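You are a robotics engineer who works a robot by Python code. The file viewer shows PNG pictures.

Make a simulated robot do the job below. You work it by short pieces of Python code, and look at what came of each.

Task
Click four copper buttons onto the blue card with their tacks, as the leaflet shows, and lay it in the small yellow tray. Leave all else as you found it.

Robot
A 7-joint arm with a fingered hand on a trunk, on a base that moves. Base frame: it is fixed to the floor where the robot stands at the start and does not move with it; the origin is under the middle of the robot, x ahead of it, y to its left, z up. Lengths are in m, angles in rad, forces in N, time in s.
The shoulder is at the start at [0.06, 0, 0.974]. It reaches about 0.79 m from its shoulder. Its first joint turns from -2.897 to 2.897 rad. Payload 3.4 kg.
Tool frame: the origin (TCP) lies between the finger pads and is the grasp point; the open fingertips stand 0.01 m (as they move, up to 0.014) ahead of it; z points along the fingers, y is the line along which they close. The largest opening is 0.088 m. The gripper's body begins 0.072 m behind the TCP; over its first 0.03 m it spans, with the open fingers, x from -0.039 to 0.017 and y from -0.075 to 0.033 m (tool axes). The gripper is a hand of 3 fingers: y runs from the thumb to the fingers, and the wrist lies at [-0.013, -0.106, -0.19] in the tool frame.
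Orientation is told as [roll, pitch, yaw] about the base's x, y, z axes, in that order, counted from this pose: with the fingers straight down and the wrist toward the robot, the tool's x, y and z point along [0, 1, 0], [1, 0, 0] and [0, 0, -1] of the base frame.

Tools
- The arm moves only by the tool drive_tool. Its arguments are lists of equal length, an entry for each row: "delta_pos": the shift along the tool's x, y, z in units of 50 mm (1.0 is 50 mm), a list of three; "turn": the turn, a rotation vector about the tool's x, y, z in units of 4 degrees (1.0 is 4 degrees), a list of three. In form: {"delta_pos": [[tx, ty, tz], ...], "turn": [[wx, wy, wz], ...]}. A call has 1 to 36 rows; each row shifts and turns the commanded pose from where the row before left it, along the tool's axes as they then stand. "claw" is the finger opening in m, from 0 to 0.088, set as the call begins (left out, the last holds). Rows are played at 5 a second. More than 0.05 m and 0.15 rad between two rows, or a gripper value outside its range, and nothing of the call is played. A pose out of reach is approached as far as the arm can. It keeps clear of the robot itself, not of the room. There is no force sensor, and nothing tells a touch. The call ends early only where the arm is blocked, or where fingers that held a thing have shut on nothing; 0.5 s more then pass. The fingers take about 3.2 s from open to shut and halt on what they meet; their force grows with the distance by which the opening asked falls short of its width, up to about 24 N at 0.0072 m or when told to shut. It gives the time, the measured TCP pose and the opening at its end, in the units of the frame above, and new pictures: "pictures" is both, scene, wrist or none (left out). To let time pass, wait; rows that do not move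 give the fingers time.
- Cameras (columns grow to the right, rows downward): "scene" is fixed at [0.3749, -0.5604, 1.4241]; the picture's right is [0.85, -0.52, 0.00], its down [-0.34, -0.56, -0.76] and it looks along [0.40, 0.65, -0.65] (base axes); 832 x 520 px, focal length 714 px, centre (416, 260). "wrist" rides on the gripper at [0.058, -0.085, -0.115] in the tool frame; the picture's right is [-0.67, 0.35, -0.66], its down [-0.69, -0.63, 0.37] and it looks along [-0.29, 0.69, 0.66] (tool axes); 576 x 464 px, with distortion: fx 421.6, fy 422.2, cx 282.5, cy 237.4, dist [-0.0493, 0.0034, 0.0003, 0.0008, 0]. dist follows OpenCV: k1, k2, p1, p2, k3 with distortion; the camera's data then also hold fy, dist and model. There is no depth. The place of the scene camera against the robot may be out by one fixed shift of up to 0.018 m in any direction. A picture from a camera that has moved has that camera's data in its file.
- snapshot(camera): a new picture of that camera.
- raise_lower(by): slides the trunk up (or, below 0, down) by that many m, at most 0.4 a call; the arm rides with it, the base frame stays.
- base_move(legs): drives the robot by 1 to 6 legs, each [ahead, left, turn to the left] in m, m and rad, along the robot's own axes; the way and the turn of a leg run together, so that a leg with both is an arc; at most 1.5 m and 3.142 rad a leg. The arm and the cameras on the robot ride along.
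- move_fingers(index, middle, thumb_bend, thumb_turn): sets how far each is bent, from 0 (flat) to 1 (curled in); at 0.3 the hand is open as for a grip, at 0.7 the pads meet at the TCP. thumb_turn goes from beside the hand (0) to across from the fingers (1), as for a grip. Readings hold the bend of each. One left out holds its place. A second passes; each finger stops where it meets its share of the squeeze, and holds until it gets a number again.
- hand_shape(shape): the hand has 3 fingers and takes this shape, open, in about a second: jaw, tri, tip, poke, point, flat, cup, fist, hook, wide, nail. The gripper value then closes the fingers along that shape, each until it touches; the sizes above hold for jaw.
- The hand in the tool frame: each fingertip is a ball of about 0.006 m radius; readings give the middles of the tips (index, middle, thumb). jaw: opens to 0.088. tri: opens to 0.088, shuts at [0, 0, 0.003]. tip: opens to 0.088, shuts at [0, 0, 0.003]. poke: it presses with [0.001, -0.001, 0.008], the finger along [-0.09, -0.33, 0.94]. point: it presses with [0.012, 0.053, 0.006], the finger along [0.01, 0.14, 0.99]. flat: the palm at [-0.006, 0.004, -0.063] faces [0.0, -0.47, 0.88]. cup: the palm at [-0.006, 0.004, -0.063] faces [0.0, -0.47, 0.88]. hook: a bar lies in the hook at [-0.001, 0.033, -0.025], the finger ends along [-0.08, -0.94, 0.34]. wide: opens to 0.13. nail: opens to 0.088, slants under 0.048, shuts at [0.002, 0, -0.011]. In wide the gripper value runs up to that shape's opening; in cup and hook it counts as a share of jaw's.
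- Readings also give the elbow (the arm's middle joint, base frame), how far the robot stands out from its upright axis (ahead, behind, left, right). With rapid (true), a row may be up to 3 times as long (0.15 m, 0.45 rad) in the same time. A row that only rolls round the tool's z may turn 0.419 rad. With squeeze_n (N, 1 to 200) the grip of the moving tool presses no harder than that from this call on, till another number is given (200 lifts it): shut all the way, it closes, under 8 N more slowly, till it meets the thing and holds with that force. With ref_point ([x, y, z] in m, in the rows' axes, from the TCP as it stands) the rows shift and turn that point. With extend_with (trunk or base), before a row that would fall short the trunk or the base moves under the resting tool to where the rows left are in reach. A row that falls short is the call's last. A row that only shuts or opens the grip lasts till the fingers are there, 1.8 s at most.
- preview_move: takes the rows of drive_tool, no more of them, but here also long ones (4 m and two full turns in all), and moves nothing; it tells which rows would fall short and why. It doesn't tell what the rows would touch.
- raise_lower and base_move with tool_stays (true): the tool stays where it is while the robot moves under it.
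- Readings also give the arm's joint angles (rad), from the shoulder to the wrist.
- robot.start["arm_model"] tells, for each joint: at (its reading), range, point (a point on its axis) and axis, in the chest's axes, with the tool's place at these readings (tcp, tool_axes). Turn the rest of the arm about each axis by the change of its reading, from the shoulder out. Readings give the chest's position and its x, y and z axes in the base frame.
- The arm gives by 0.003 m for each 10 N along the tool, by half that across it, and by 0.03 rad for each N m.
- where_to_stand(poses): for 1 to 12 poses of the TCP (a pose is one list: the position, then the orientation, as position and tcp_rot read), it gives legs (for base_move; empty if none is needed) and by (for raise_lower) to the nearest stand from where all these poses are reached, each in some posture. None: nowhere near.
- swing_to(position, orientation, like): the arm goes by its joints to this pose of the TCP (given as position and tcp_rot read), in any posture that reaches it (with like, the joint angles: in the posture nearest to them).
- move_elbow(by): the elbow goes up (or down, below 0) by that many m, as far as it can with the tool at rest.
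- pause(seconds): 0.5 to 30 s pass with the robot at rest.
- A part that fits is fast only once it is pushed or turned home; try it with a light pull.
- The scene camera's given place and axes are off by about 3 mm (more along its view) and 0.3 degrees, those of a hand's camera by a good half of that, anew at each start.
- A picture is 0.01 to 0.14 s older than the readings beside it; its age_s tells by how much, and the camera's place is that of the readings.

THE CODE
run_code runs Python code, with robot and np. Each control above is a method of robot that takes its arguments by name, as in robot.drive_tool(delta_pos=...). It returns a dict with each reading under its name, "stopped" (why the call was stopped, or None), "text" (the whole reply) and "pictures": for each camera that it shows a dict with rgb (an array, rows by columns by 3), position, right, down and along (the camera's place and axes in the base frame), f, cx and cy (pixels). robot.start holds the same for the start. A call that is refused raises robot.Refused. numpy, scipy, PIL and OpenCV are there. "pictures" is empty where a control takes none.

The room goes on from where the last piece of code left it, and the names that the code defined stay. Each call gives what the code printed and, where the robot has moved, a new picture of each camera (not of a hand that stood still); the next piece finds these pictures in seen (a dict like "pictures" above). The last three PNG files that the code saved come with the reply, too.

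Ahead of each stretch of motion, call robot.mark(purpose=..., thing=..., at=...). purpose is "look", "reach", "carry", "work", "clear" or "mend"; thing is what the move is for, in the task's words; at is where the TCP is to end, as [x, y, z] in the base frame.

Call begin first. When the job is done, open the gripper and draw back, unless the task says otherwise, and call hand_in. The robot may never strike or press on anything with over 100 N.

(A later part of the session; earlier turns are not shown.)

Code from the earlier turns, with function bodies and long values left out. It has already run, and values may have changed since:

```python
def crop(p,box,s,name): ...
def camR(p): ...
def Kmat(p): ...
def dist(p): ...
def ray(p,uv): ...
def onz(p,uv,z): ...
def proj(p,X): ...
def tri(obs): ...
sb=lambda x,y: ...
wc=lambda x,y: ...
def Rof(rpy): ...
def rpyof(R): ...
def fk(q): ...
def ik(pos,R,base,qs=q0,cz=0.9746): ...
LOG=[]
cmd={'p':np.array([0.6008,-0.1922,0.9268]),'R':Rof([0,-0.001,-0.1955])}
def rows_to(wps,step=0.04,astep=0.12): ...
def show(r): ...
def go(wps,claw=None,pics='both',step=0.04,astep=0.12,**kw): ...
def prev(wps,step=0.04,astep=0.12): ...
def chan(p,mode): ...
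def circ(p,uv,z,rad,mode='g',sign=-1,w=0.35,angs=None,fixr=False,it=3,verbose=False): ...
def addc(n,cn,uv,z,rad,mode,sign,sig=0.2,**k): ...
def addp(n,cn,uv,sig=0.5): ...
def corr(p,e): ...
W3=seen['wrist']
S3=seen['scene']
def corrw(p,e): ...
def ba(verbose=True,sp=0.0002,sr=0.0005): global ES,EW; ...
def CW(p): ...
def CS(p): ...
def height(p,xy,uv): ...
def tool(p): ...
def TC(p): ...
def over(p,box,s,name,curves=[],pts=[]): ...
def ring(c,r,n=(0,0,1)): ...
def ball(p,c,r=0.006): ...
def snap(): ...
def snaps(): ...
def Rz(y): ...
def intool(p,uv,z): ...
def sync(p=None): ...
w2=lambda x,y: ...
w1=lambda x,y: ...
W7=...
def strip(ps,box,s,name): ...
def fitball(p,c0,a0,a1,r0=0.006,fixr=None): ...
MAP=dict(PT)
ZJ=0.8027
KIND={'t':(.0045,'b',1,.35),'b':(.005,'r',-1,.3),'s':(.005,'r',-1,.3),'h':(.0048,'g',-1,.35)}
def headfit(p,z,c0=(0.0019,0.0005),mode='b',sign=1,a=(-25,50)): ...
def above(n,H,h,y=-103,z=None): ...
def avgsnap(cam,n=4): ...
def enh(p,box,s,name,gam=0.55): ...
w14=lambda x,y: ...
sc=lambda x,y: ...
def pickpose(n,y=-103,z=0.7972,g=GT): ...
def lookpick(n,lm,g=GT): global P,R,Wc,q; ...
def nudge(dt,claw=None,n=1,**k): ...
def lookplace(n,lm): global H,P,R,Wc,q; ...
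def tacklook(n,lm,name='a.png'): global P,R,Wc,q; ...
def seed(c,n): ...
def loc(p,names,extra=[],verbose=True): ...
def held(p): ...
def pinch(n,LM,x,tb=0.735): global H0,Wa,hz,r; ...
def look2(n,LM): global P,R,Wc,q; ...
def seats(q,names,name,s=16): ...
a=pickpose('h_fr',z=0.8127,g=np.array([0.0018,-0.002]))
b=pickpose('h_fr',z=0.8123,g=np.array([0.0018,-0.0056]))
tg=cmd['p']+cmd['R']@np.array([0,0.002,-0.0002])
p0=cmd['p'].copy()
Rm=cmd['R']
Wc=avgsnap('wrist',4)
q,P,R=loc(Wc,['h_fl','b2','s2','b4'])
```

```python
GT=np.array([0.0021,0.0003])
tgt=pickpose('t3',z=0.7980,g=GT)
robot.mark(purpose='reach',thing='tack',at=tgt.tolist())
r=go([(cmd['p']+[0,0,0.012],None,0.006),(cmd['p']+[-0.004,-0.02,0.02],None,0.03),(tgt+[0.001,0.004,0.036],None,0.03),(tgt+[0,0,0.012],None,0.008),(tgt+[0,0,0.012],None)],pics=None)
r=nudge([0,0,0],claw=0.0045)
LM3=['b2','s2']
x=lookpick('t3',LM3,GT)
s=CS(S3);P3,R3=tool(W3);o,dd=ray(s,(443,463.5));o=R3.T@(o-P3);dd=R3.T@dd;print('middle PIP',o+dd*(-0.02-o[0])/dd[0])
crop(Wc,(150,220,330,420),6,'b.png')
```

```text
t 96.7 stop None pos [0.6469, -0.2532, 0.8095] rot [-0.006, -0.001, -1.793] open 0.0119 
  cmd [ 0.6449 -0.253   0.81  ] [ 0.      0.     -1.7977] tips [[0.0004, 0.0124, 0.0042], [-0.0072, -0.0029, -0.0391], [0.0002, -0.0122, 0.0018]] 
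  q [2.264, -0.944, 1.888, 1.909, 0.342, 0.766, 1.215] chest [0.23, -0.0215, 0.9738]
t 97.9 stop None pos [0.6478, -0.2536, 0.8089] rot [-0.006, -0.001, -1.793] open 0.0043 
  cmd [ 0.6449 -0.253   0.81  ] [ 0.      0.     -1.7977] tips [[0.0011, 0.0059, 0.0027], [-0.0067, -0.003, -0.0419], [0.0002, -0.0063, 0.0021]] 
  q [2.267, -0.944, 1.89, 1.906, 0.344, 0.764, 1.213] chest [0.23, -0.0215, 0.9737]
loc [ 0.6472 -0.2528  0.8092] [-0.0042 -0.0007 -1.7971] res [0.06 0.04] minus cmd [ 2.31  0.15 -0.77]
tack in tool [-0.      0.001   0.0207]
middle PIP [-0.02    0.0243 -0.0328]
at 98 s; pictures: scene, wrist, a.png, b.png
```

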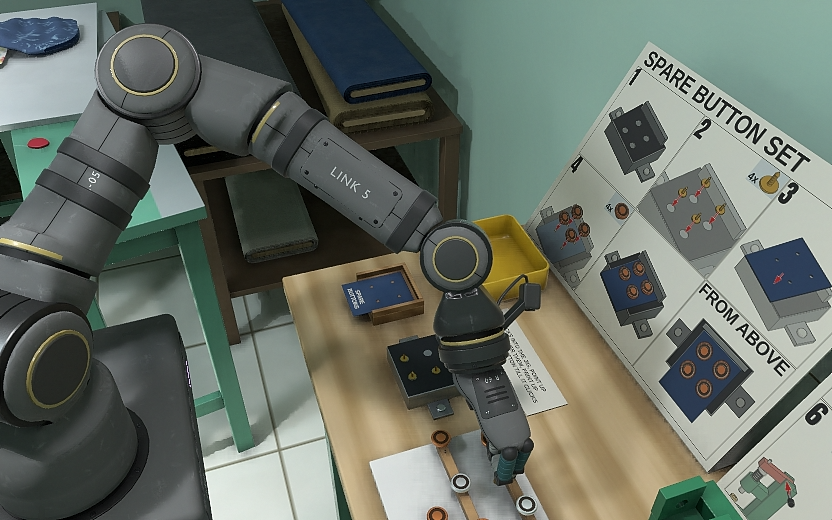

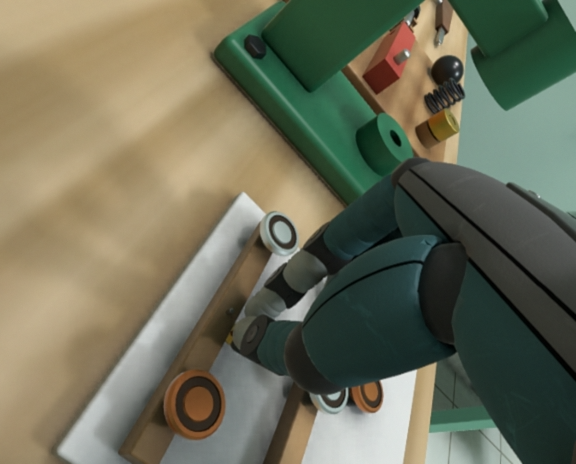

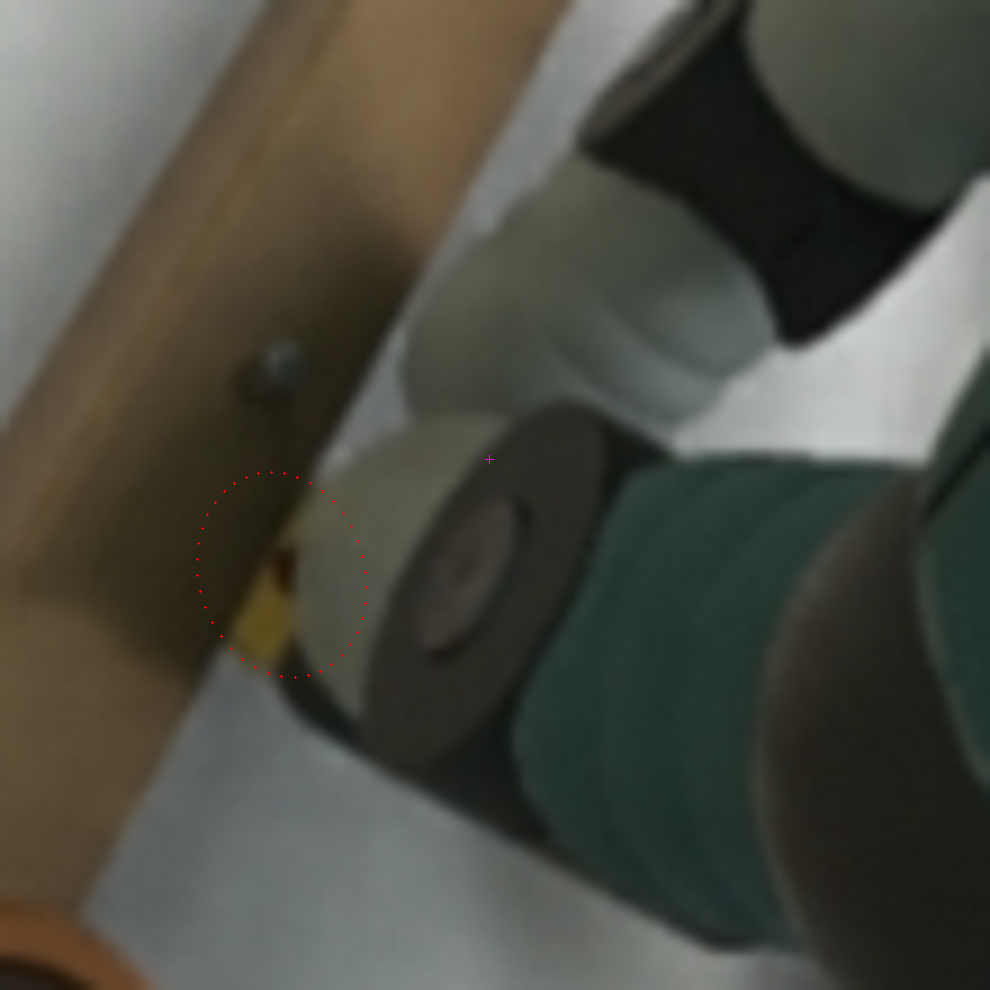

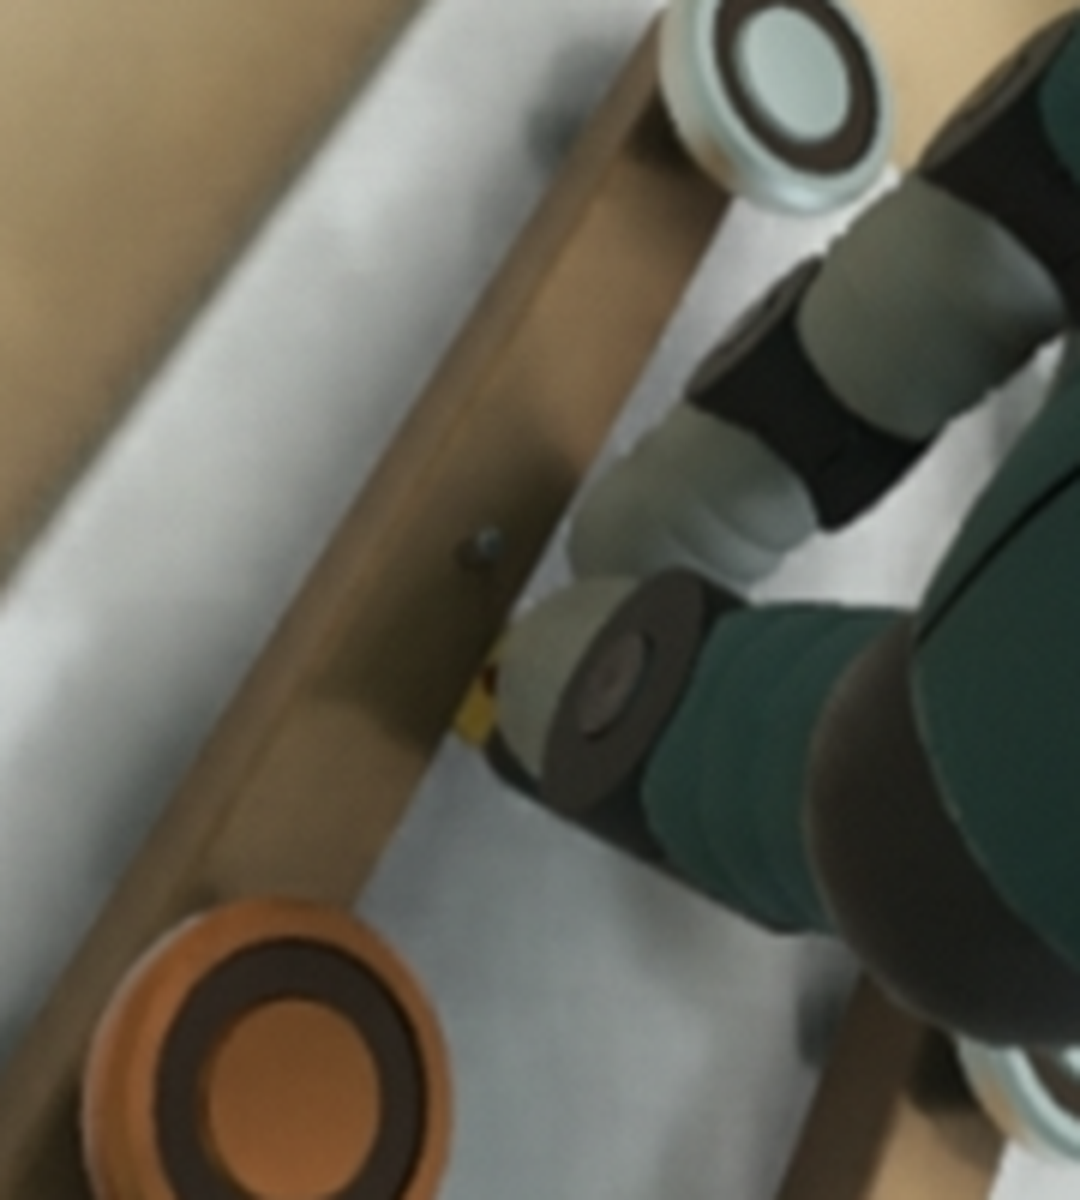

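```python
t=TC(Wc)
for zt in (0.7973,0.7978):
    print([onz(t,(200+a/9-.5,270+b/9-.5),P[2]-zt) for a,b in [(85,905),(232,635),(418,270),(572,0)]])
r=nudge([-0.0022,0.0005,0],claw=0.0075,n=2);print(r['bend'])
x=lookpick('t3',LM3,GT)
```

```text
[array([ 0.0044, -0.0211,  0.0119]), array([ 0.0045, -0.0082,  0.0119]), array([0.0051, 0.0114, 0.0119]), array([0.0049, 0.0289, 0.0119])]
[array([ 0.0046, -0.0213,  0.0114]), array([ 0.0047, -0.0085,  0.0114]), array([0.0053, 0.0111, 0.0114]), array([0.0052, 0.0285, 0.0114])]
t 98.6 stop None pos [0.6446, -0.2527, 0.8088] rot [-0.006, -0.001, -1.793] open 0.009 
  cmd [ 0.6427 -0.253   0.81  ] [ 0.      0.     -1.7977] tips [[0.0006, 0.009, 0.0032], [-0.0075, -0.0043, -0.0403], [-0.0005, -0.0097, 0.002]] 
  q [2.258, -0.941, 1.887, 1.92, 0.344, 0.759, 1.213] chest [0.23, -0.0214, 0.9737]
[0.66, 0.93, 0.66, 1.0]
loc [ 0.6451 -0.2521  0.8088] [-0.0043 -0.0026 -1.7944] res [0.05 0.06] minus cmd [ 2.43  0.86 -1.22]
tack in tool [0.0022 0.0011 0.0202]
at 99 s; pictures: scene, wrist, a.png
```

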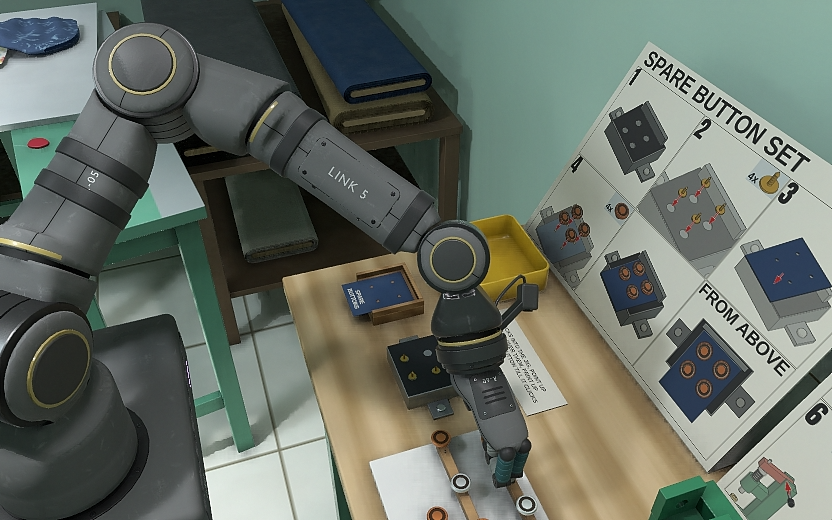

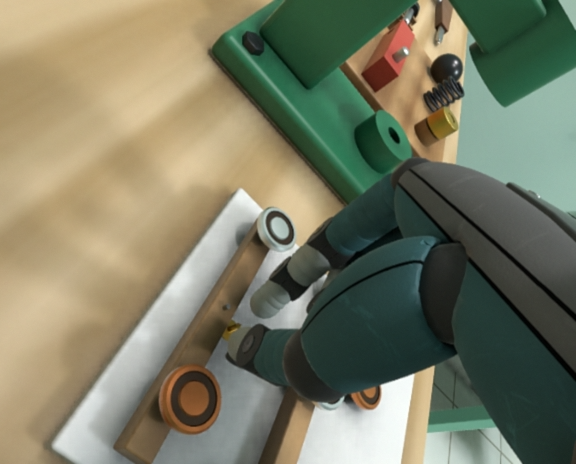

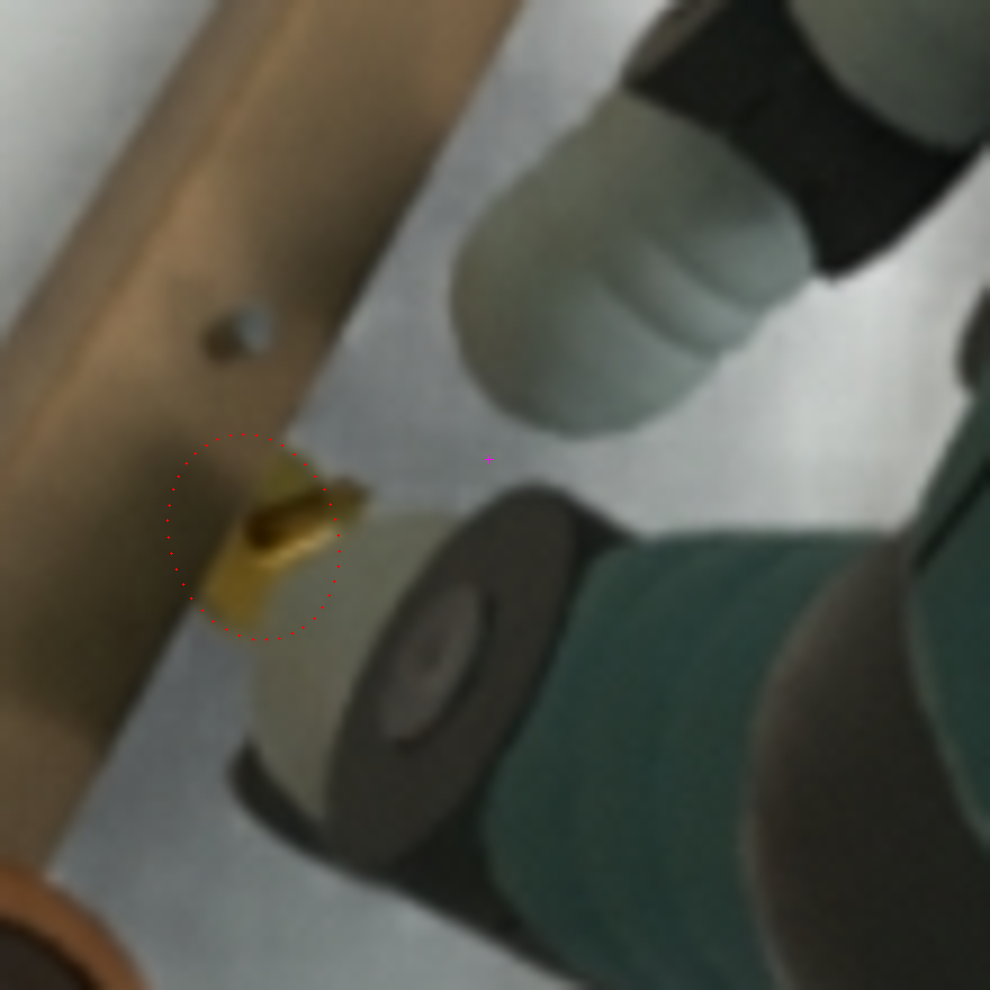

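```python
tg=cmd['p']+cmd['R']@np.array([-0.0002,-0.0002,0.0102])
r=go([(tg,None,0.002)],pics=None,squeeze_n=3)
x=lookpick('t3',LM3,GT)
```

```text
t 100.1 stop None pos [0.6446, -0.2537, 0.8] rot [-0.006, -0.001, -1.793] open 0.009 
  cmd [ 0.6425 -0.2527  0.7998] [ 0.      0.     -1.7977] tips [[0.0001, 0.0101, 0.0031], [-0.0075, -0.0043, -0.0403], [-0.0004, -0.0112, 0.0023]] 
  q [2.271, -0.956, 1.906, 1.923, 0.356, 0.74, 1.215] chest [0.23, -0.0214, 0.9737]
loc [ 0.6439 -0.253   0.8002] [-0.0037 -0.0015 -1.7953] res [0.1  0.08] minus cmd [ 1.35 -0.33  0.37]
tack in tool [ 0.0032 -0.      0.0116]
at 100 s; pictures: scene, wrist, a.png
```

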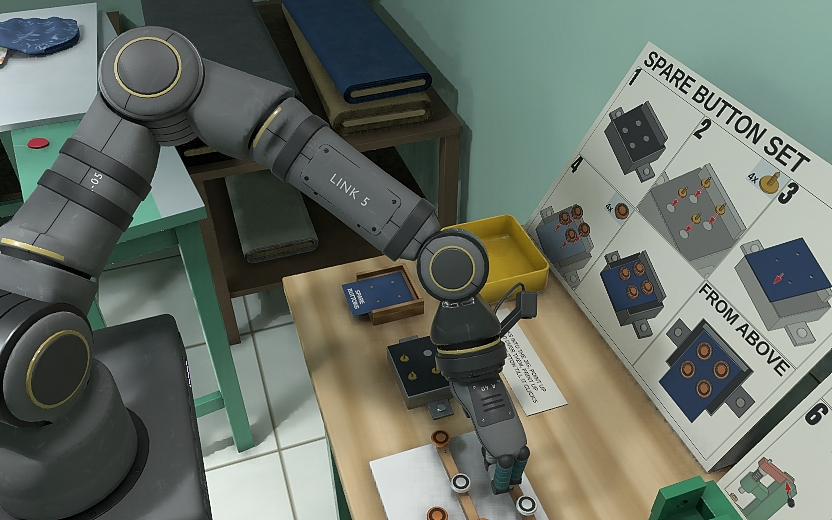

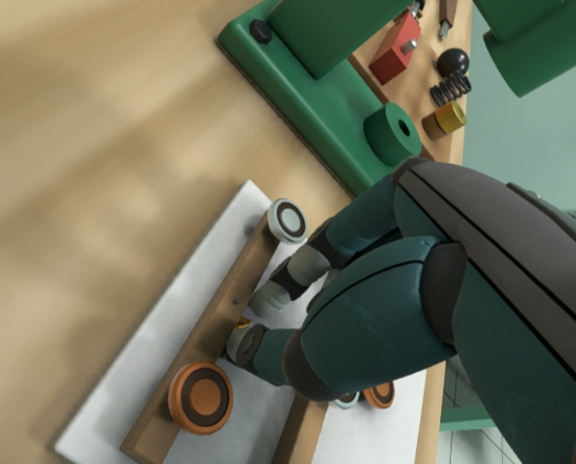

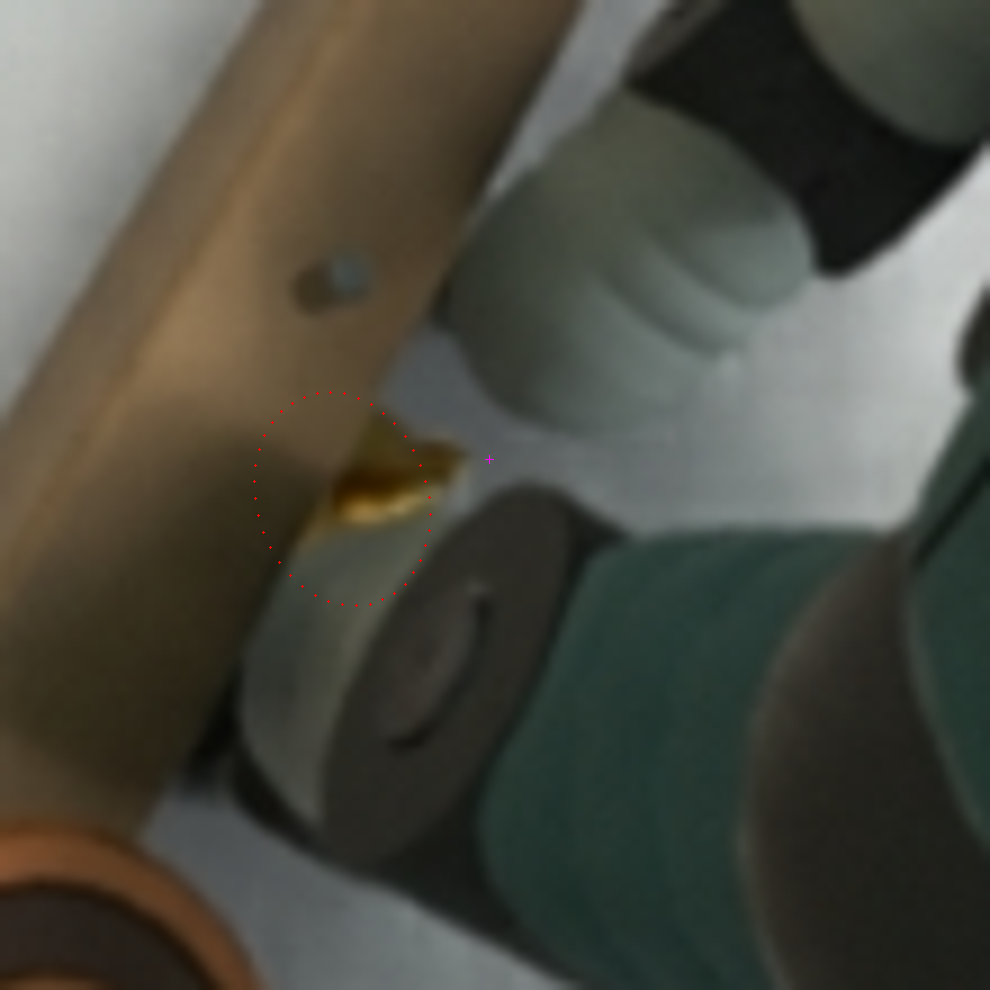

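```python
def fkw(rr):
    pp,RR,_=fk(rr['joint angles']);C=np.array(rr['chest axes']).T;return C@pp+rr['chest position']
for rr,pc,_ in LOG[-14:]:print(rr['time_s'],fkw(rr),np.array(rr['position']),pc)
W3c=Wc
crop(Wc,(40,410,170,464),9,'a.png');crop(Wc,(225,165,325,255),10,'b.png')
for n in ['b2','s2']:
    for rad,sg in [(.005,-1),(.008,1)]:circ(q,proj(q,MAP[n]),MAP[n][2],rad,'r',sg,w=.15,verbose=True)
q7,_,_=loc(W7,['t1','t3','b1','b2','b3','s1'])
for n in ['b2','s2']:
    for rad,sg in [(.005,-1),(.008,1)]:circ(q7,proj(q7,MAP[n]),MAP[n][2],rad,'r',sg,w=.15,verbose=True)
```

```text
78.6 [ 0.6432 -0.0747  0.8141] [ 0.6418 -0.0748  0.8138] [ 0.6424 -0.0737  0.8146]
79.4 [ 0.643  -0.0761  0.8131] [ 0.6419 -0.0763  0.8136] [ 0.6422 -0.0749  0.8135]
81.9 [ 0.6423 -0.0774  0.8135] [ 0.6424 -0.0777  0.8127] [ 0.6423 -0.0749  0.8134]
83.6 [ 0.6299 -0.1133  0.8399] [ 0.6282 -0.1134  0.8399] [ 0.628 -0.112  0.84 ]
85.1 [ 0.6346 -0.1034  0.8138] [ 0.634  -0.1039  0.8137] [ 0.6343 -0.102   0.8131]
86.4 [ 0.6356 -0.1001  0.8132] [ 0.6362 -0.0996  0.8134] [ 0.6358 -0.0986  0.8124]
88.4 [ 0.635  -0.1033  0.8179] [ 0.6349 -0.1039  0.8177] [ 0.6351 -0.1016  0.8184]
90.8 [ 0.6629 -0.1169  0.8136] [ 0.6615 -0.1167  0.8137] [ 0.6613 -0.1152  0.8123]
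92.1 [ 0.6618 -0.1186  0.8132] [ 0.6622 -0.1191  0.8128] [ 0.6609 -0.1171  0.8125]
93.8 [ 0.665  -0.1082  0.8194] [ 0.6629 -0.1074  0.8185] [ 0.6634 -0.1064  0.8195]
96.7 [ 0.6469 -0.2537  0.81  ] [ 0.6469 -0.2532  0.8095] [ 0.6449 -0.253   0.81  ]
97.9 [ 0.6481 -0.2539  0.8097] [ 0.6478 -0.2536  0.8089] [ 0.6449 -0.253   0.81  ]
98.6 [ 0.6451 -0.2526  0.8089] [ 0.6446 -0.2527  0.8088] [ 0.6427 -0.253   0.81  ]
100.1 [ 0.6445 -0.2538  0.8003] [ 0.6446 -0.2537  0.8   ] [ 0.6425 -0.2527  0.7998]
   c [ 0.6617 -0.2188  0.8077] r 4.9 n 72 mad 0.024
   c [ 0.6617 -0.2189  0.8077] r 7.96 n 72 mad 0.002
   c [ 0.6475 -0.2968  0.8076] r 5.07 n 72 mad 0.051
   c [ 0.6474 -0.297   0.8076] r 7.89 n 72 mad 0.038
loc [ 0.5838 -0.1935  0.821 ] [-0.0054 -0.0001 -1.7943] res [0.09 0.05 0.07 0.03 0.13 0.06] minus cmd [-58.68  59.18  21.2 ]
   c [ 0.6618 -0.2188  0.8077] r 4.9 n 72 mad 0.024
   c [ 0.6618 -0.2189  0.8077] r 7.94 n 72 mad 0.006
   c [ 0.6475 -0.2966  0.8076] r 5.14 n 72 mad 0.054
   c [ 0.6476 -0.2969  0.8076] r 7.89 n 72 mad 0.039
at 100 s; pictures: a.png, b.png
```

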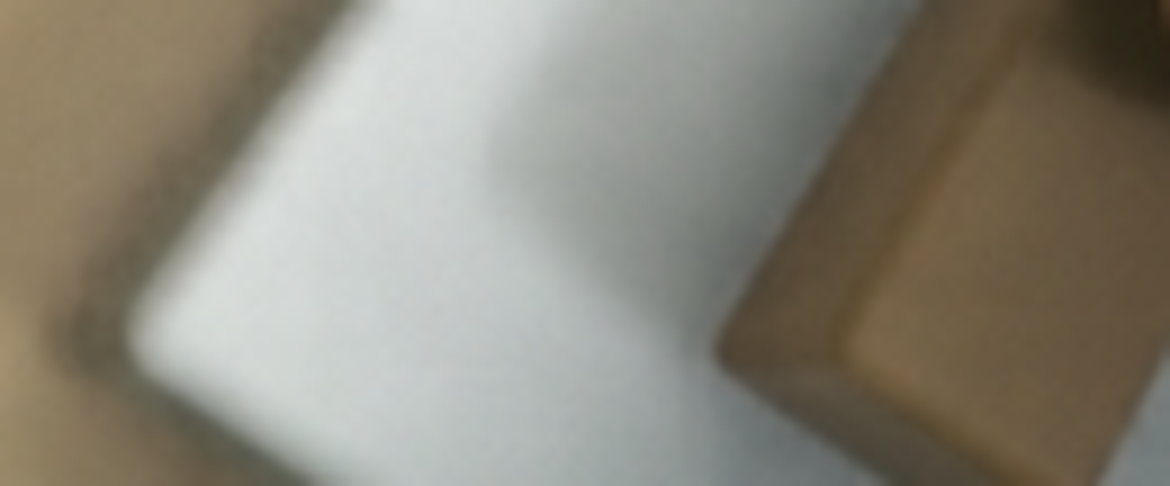

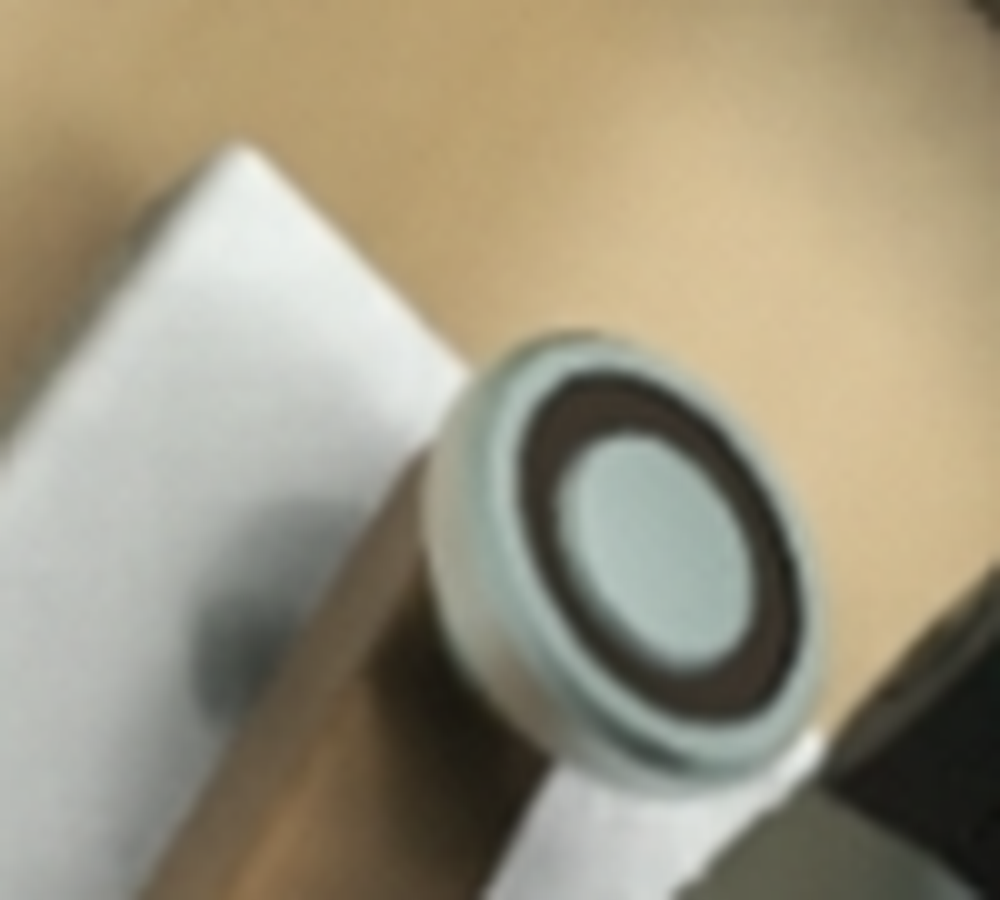

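```python
tg=cmd['p']+cmd['R']@np.array([0.0008,-0.0012,0.0021])
r=go([(tg,None,0.0015)],pics=None)
x=lookpick('t3',LM3,GT)
```

```text
t 100.7 stop None pos [0.6445, -0.253, 0.7979] rot [-0.006, -0.001, -1.793] open 0.009 
  cmd [ 0.6436 -0.2517  0.7977] [ 0.      0.     -1.7977] tips [[0.0001, 0.0101, 0.0031], [-0.0075, -0.0043, -0.0403], [-0.0005, -0.0107, 0.0009]] 
  q [2.274, -0.96, 1.911, 1.923, 0.358, 0.737, 1.216] chest [0.2299, -0.0214, 0.9738]
loc [ 0.6444 -0.253   0.7983] [-0.0027  0.0001 -1.7951] res [0.08 0.07] minus cmd [ 0.87 -1.32  0.6 ]
tack in tool [0.0026 0.0001 0.0098]
at 101 s; pictures: scene, wrist, a.png
```

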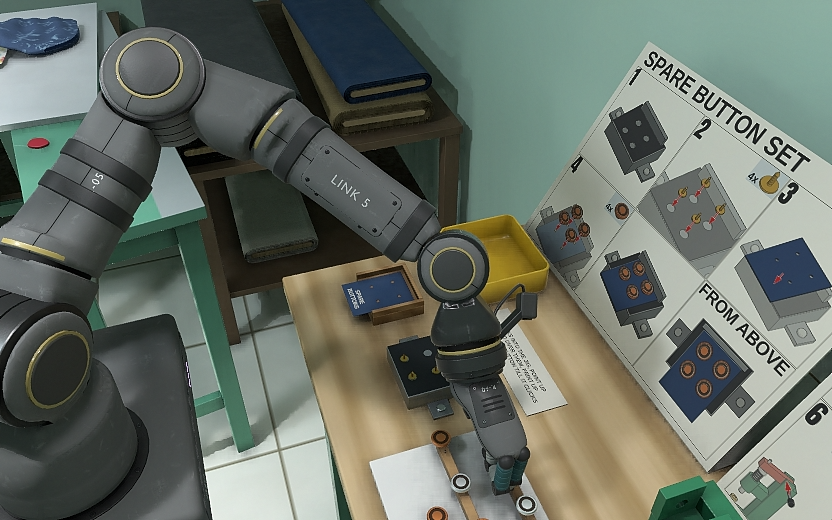

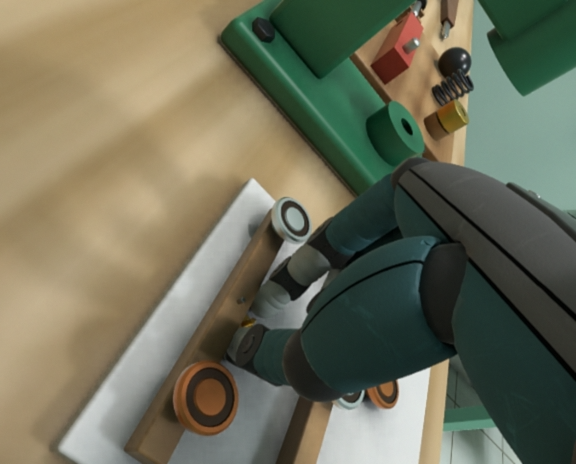

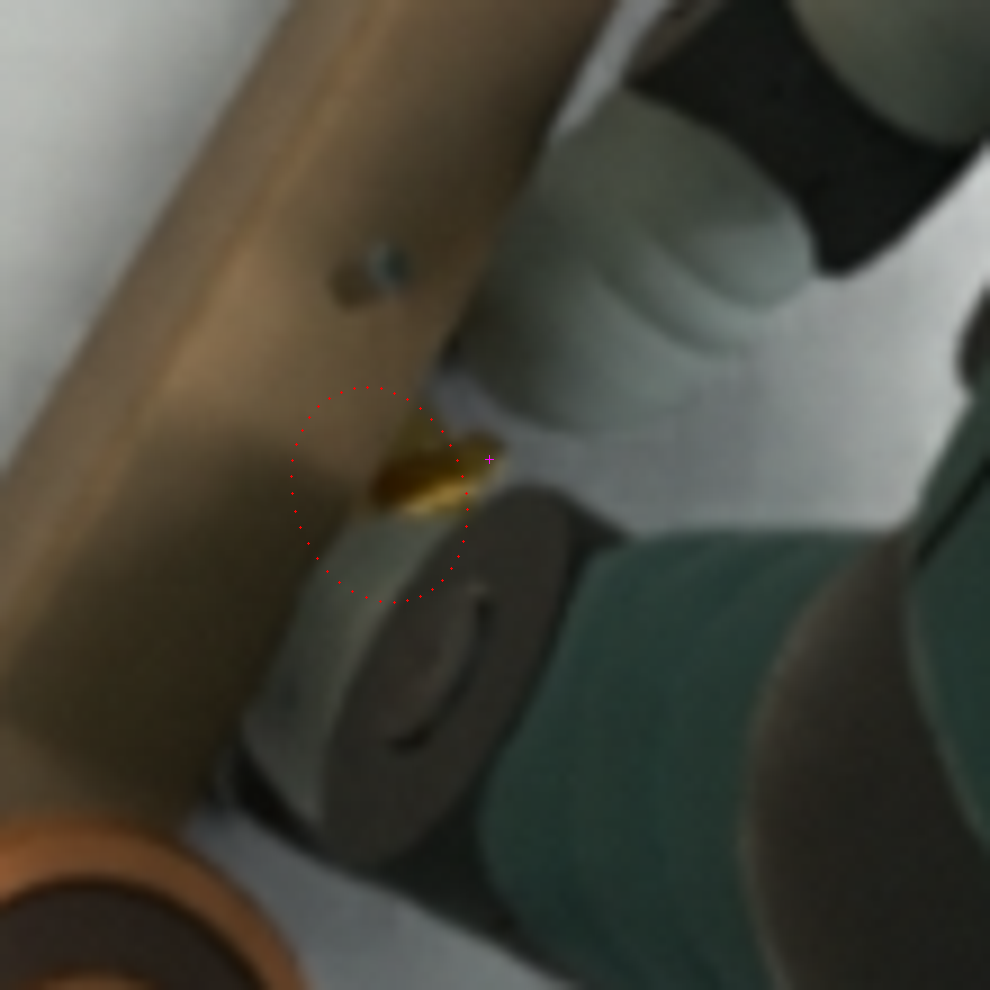

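```python
r=nudge([0.0006,0,0.0001],claw=0.0044);print(r['bend'])
x=lookpick('t3',LM3,GT)
```

```text
t 101.4 stop None pos [0.6446, -0.2524, 0.7981] rot [-0.006, -0.001, -1.793] open 0.0083 
  cmd [ 0.6441 -0.2519  0.7976] [ 0.      0.     -1.7977] tips [[0.0004, 0.0072, 0.0012], [-0.0057, -0.0026, -0.0429], [-0.0002, -0.0063, 0.0018]] 
  q [2.274, -0.962, 1.913, 1.92, 0.36, 0.737, 1.216] chest [0.2298, -0.0213, 0.9738]
[0.7, 0.95, 0.67, 1.0]
loc [ 0.6448 -0.2521  0.7974] [-0.0027  0.0011 -1.7961] res [0.11 0.12] minus cmd [ 0.63 -0.28 -0.2 ]
tack in tool [0.0024 0.0011 0.0089]
at 101 s; pictures: scene, wrist, a.png
```

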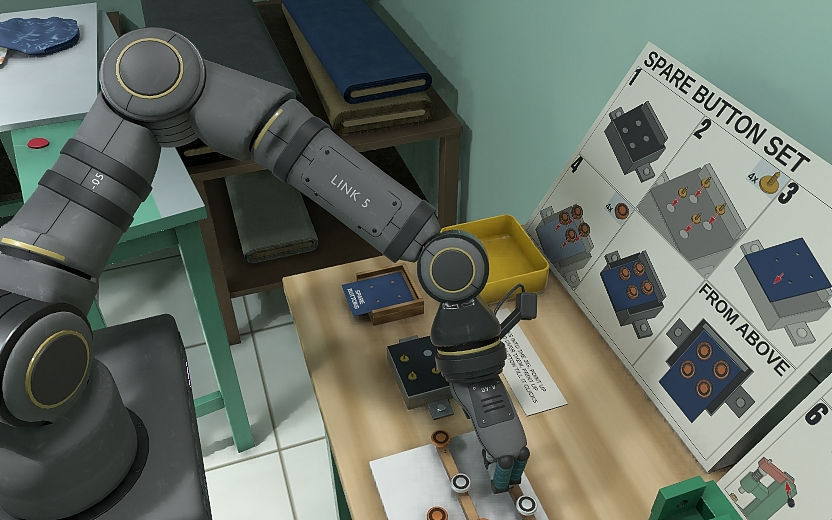

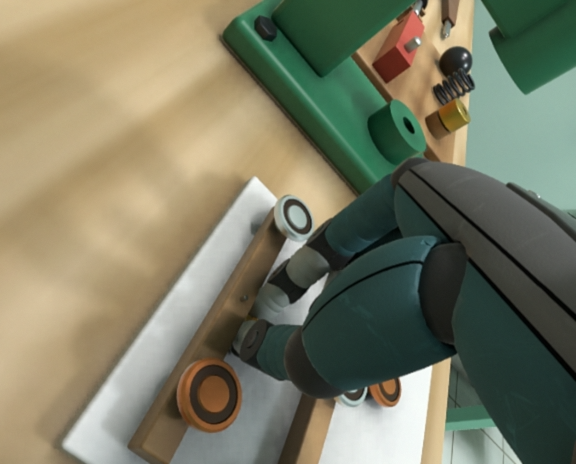

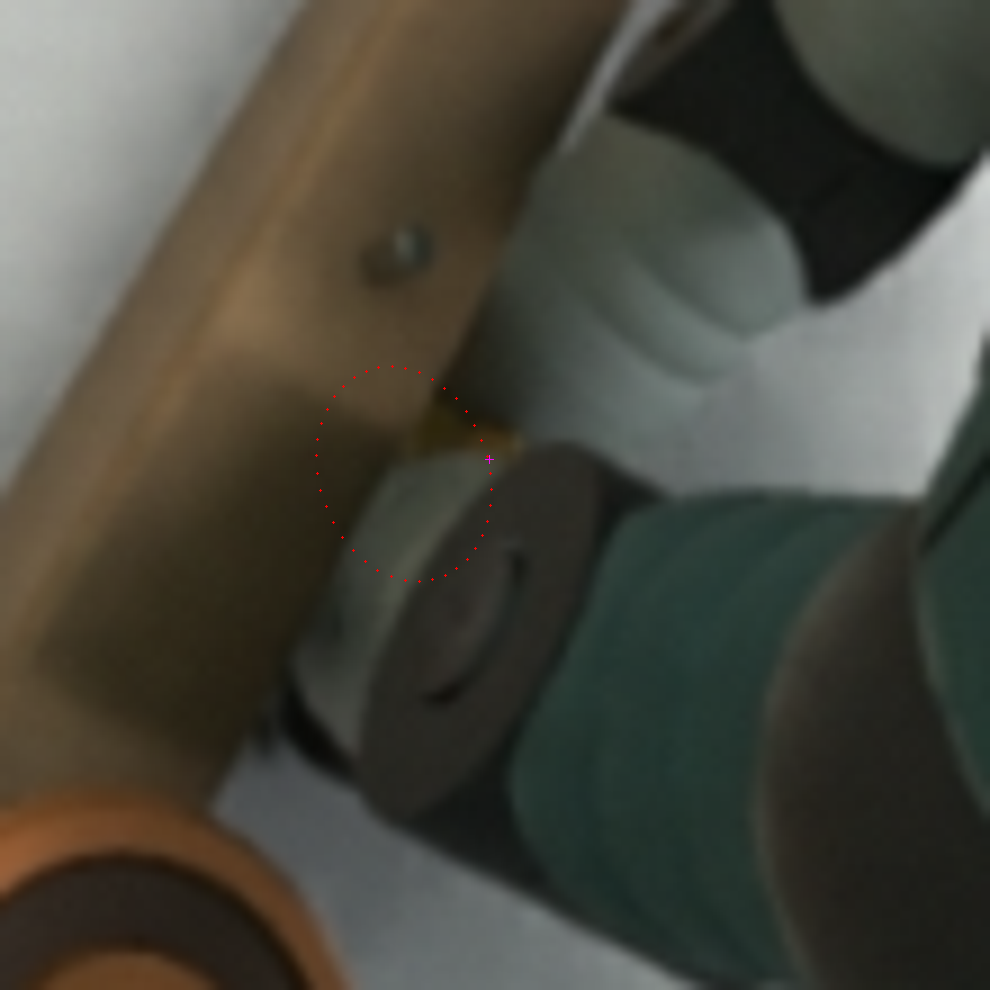

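```python
r=robot.move_fingers(thumb_bend=0.714);show(r);print(r['bend'])
Wa=snap();q,P,R=loc(Wa,LM3);hz=(R.T@(MAP['t3']-P))[2]
robot.mark(purpose='carry',thing='tack',at=above('h_fl',np.array([.002,.0015,hz]),0).tolist())
p0=cmd['p'].copy();Rm=cmd['R']
r=go([(p0+Rm@np.array([-0.001,0,-0.003]),None),(p0+Rm@np.array([-0.004,0,-0.007]),None,0.003)],pics=None)
Wc=snap();strip([Wa,Wc],(205,285,285,365),9,'a.png')
```

```text
t 102.3 stop None pos [0.6455, -0.2529, 0.7986] rot [-0.006, -0.001, -1.793] open 0.0 
  cmd [ 0.6441 -0.2519  0.7976] [ 0.      0.     -1.7977] tips [[0.0012, 0.0072, 0.0028], [-0.0066, -0.0035, -0.0443], [0.0, -0.0064, 0.0033]] 
  q [2.274, -0.96, 1.911, 1.92, 0.36, 0.737, 1.216] chest [0.2297, -0.0213, 0.9738]
[0.7, 0.96, 0.71, 1.0]
loc [ 0.6449 -0.2523  0.7981] [-0.0019  0.001  -1.7958] res [0.11 0.11] minus cmd [ 0.74 -0.44  0.45]
t 103.3 stop None pos [0.642, -0.2528, 0.8042] rot [-0.006, -0.001, -1.793] open 0.0 
  cmd [ 0.6402 -0.251   0.8046] [ 0.      0.     -1.7977] tips [[0.001, 0.0069, 0.0017], [-0.0066, -0.0035, -0.0443], [0.0, -0.0064, 0.0033]] 
  q [2.257, -0.946, 1.89, 1.934, 0.351, 0.744, 1.211] chest [0.23, -0.0215, 0.9737]
at 103 s; pictures: scene, wrist, a.png
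```

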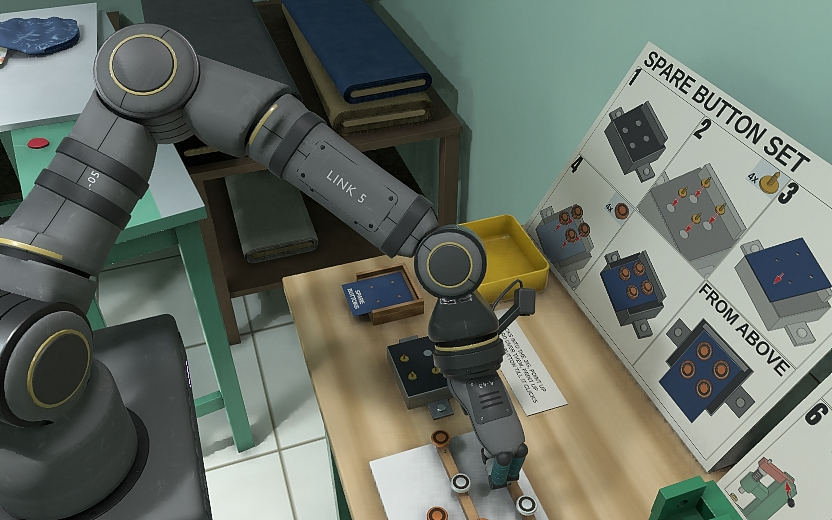

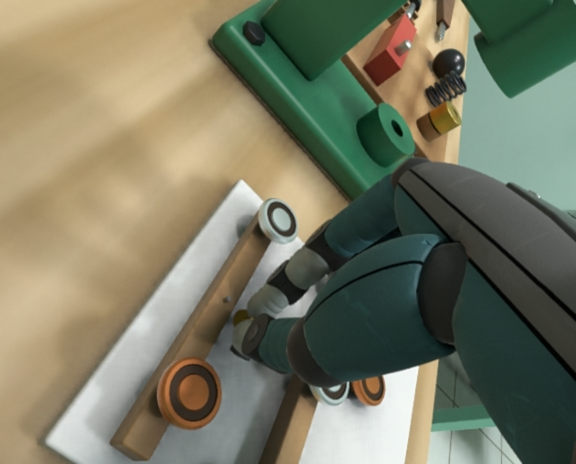

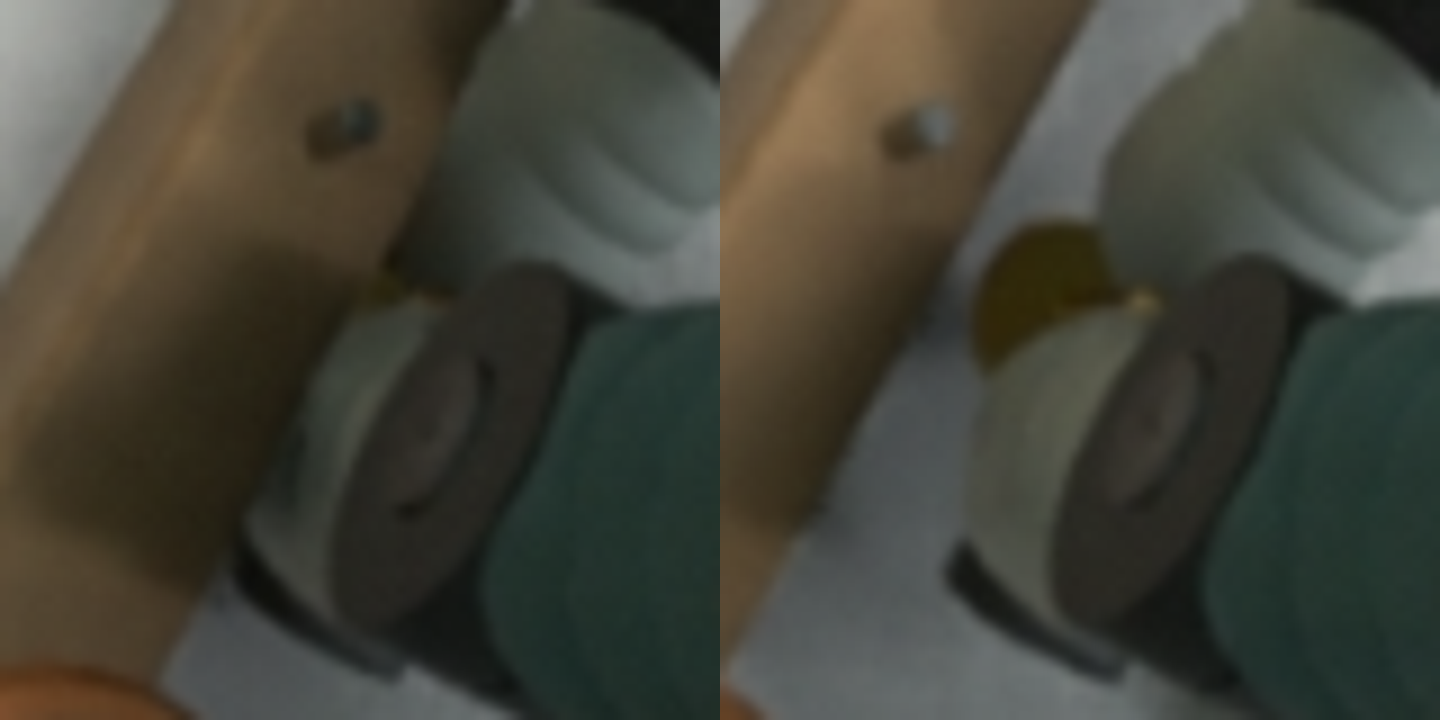

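```python
H=headfit(Wc,0.0093,c0=(.003,.001),mode='y',sign=-1,a=(-40,60));Wa=Wc
robot.pause(seconds=1.5)
Wc=snap();H=headfit(Wc,0.0093,c0=(.003,.001),mode='y',sign=-1,a=(-40,60));strip([Wa,Wc],(215,295,275,345),12,'a.png')
```

```text
c [0.0029 0.0014 0.0093] r 4.5 n 24 mad 0.064
   c [0.003  0.0013 0.0093] r 4.5 n 24 mad 0.093
at 105 s; pictures: scene, wrist, a.png
```

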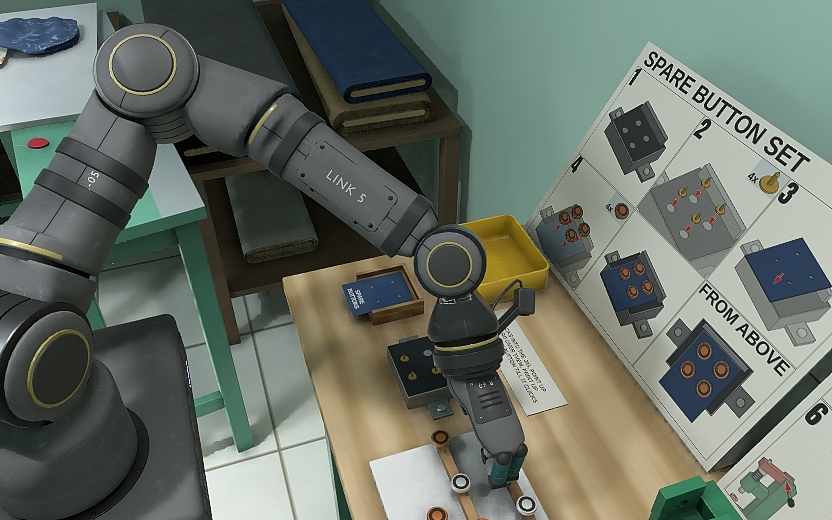

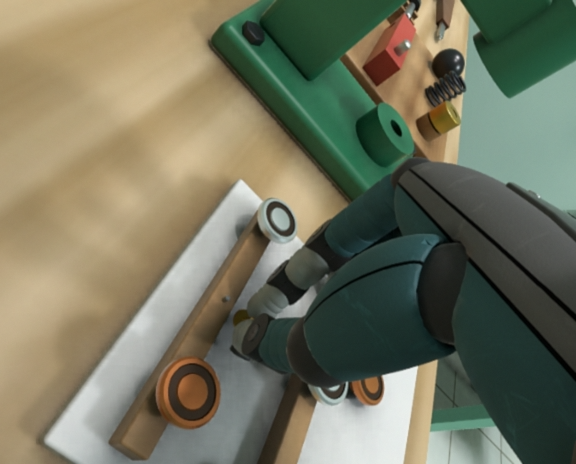

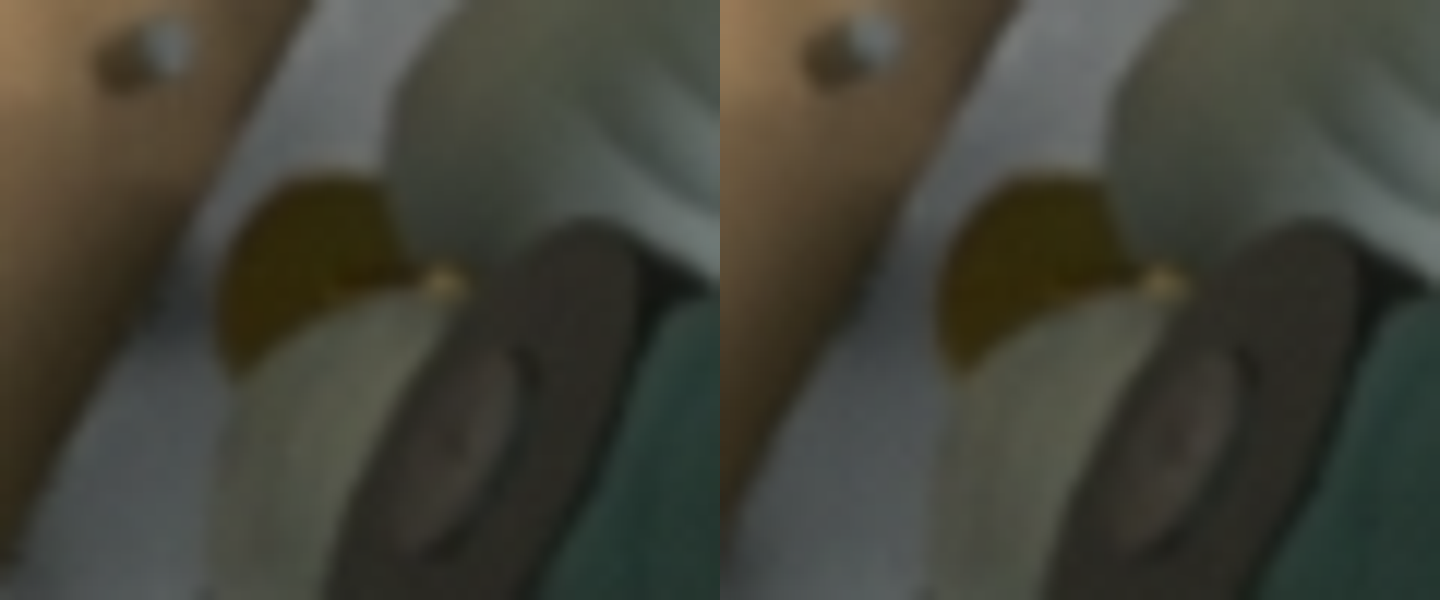

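```python
tgt=above('h_fl',H,0.014)
r=go([(cmd['p']+[-0.001,0,0.026],None,0.009),(tgt+[-0.004,-0.012,0.005],None,0.028),(tgt,None,0.008)],pics=None)
Wc=avgsnap('wrist',2);q,P,R=loc(Wc,['h_fl','b2','s2','b4']);H=headfit(Wc,0.0093,c0=H[:2],mode='y',sign=-1,a=(-40,60))
KIND['j']=(.0044,'y',-1,.35)
u,c,_=circ(q,proj(q,MAP['h_fr']),ZJ+.0006,.0044,'y',-1,verbose=True);MAP['j_fr']=c
crop(Wc,(90,220,330,464),4,'a.png')
```

```text
t 108.0 stop None pos [0.6674, -0.0813, 0.8273] rot [-0.006, -0.001, -1.793] open 0.0 
  cmd [ 0.6677 -0.0807  0.8266] [ 0.      0.     -1.7977] tips [[0.001, 0.0069, 0.0017], [-0.0066, -0.0035, -0.0443], [0.0, -0.0064, 0.0033]] 
  q [1.805, -0.995, 1.812, 1.864, 0.354, 1.094, 1.531] chest [0.2298, -0.0215, 0.9723]
loc [ 0.6679 -0.0798  0.8274] [-0.005  -0.0009 -1.7945] res [0.06 0.18 0.09 0.05] minus cmd [0.16 0.9  0.78]
   c [0.0029 0.0011 0.0093] r 4.5 n 24 mad 0.124
   c [ 0.6641 -0.1107  0.8033] r 4.42 n 72 mad 0.052
at 108 s; pictures: scene, wrist, a.png
```

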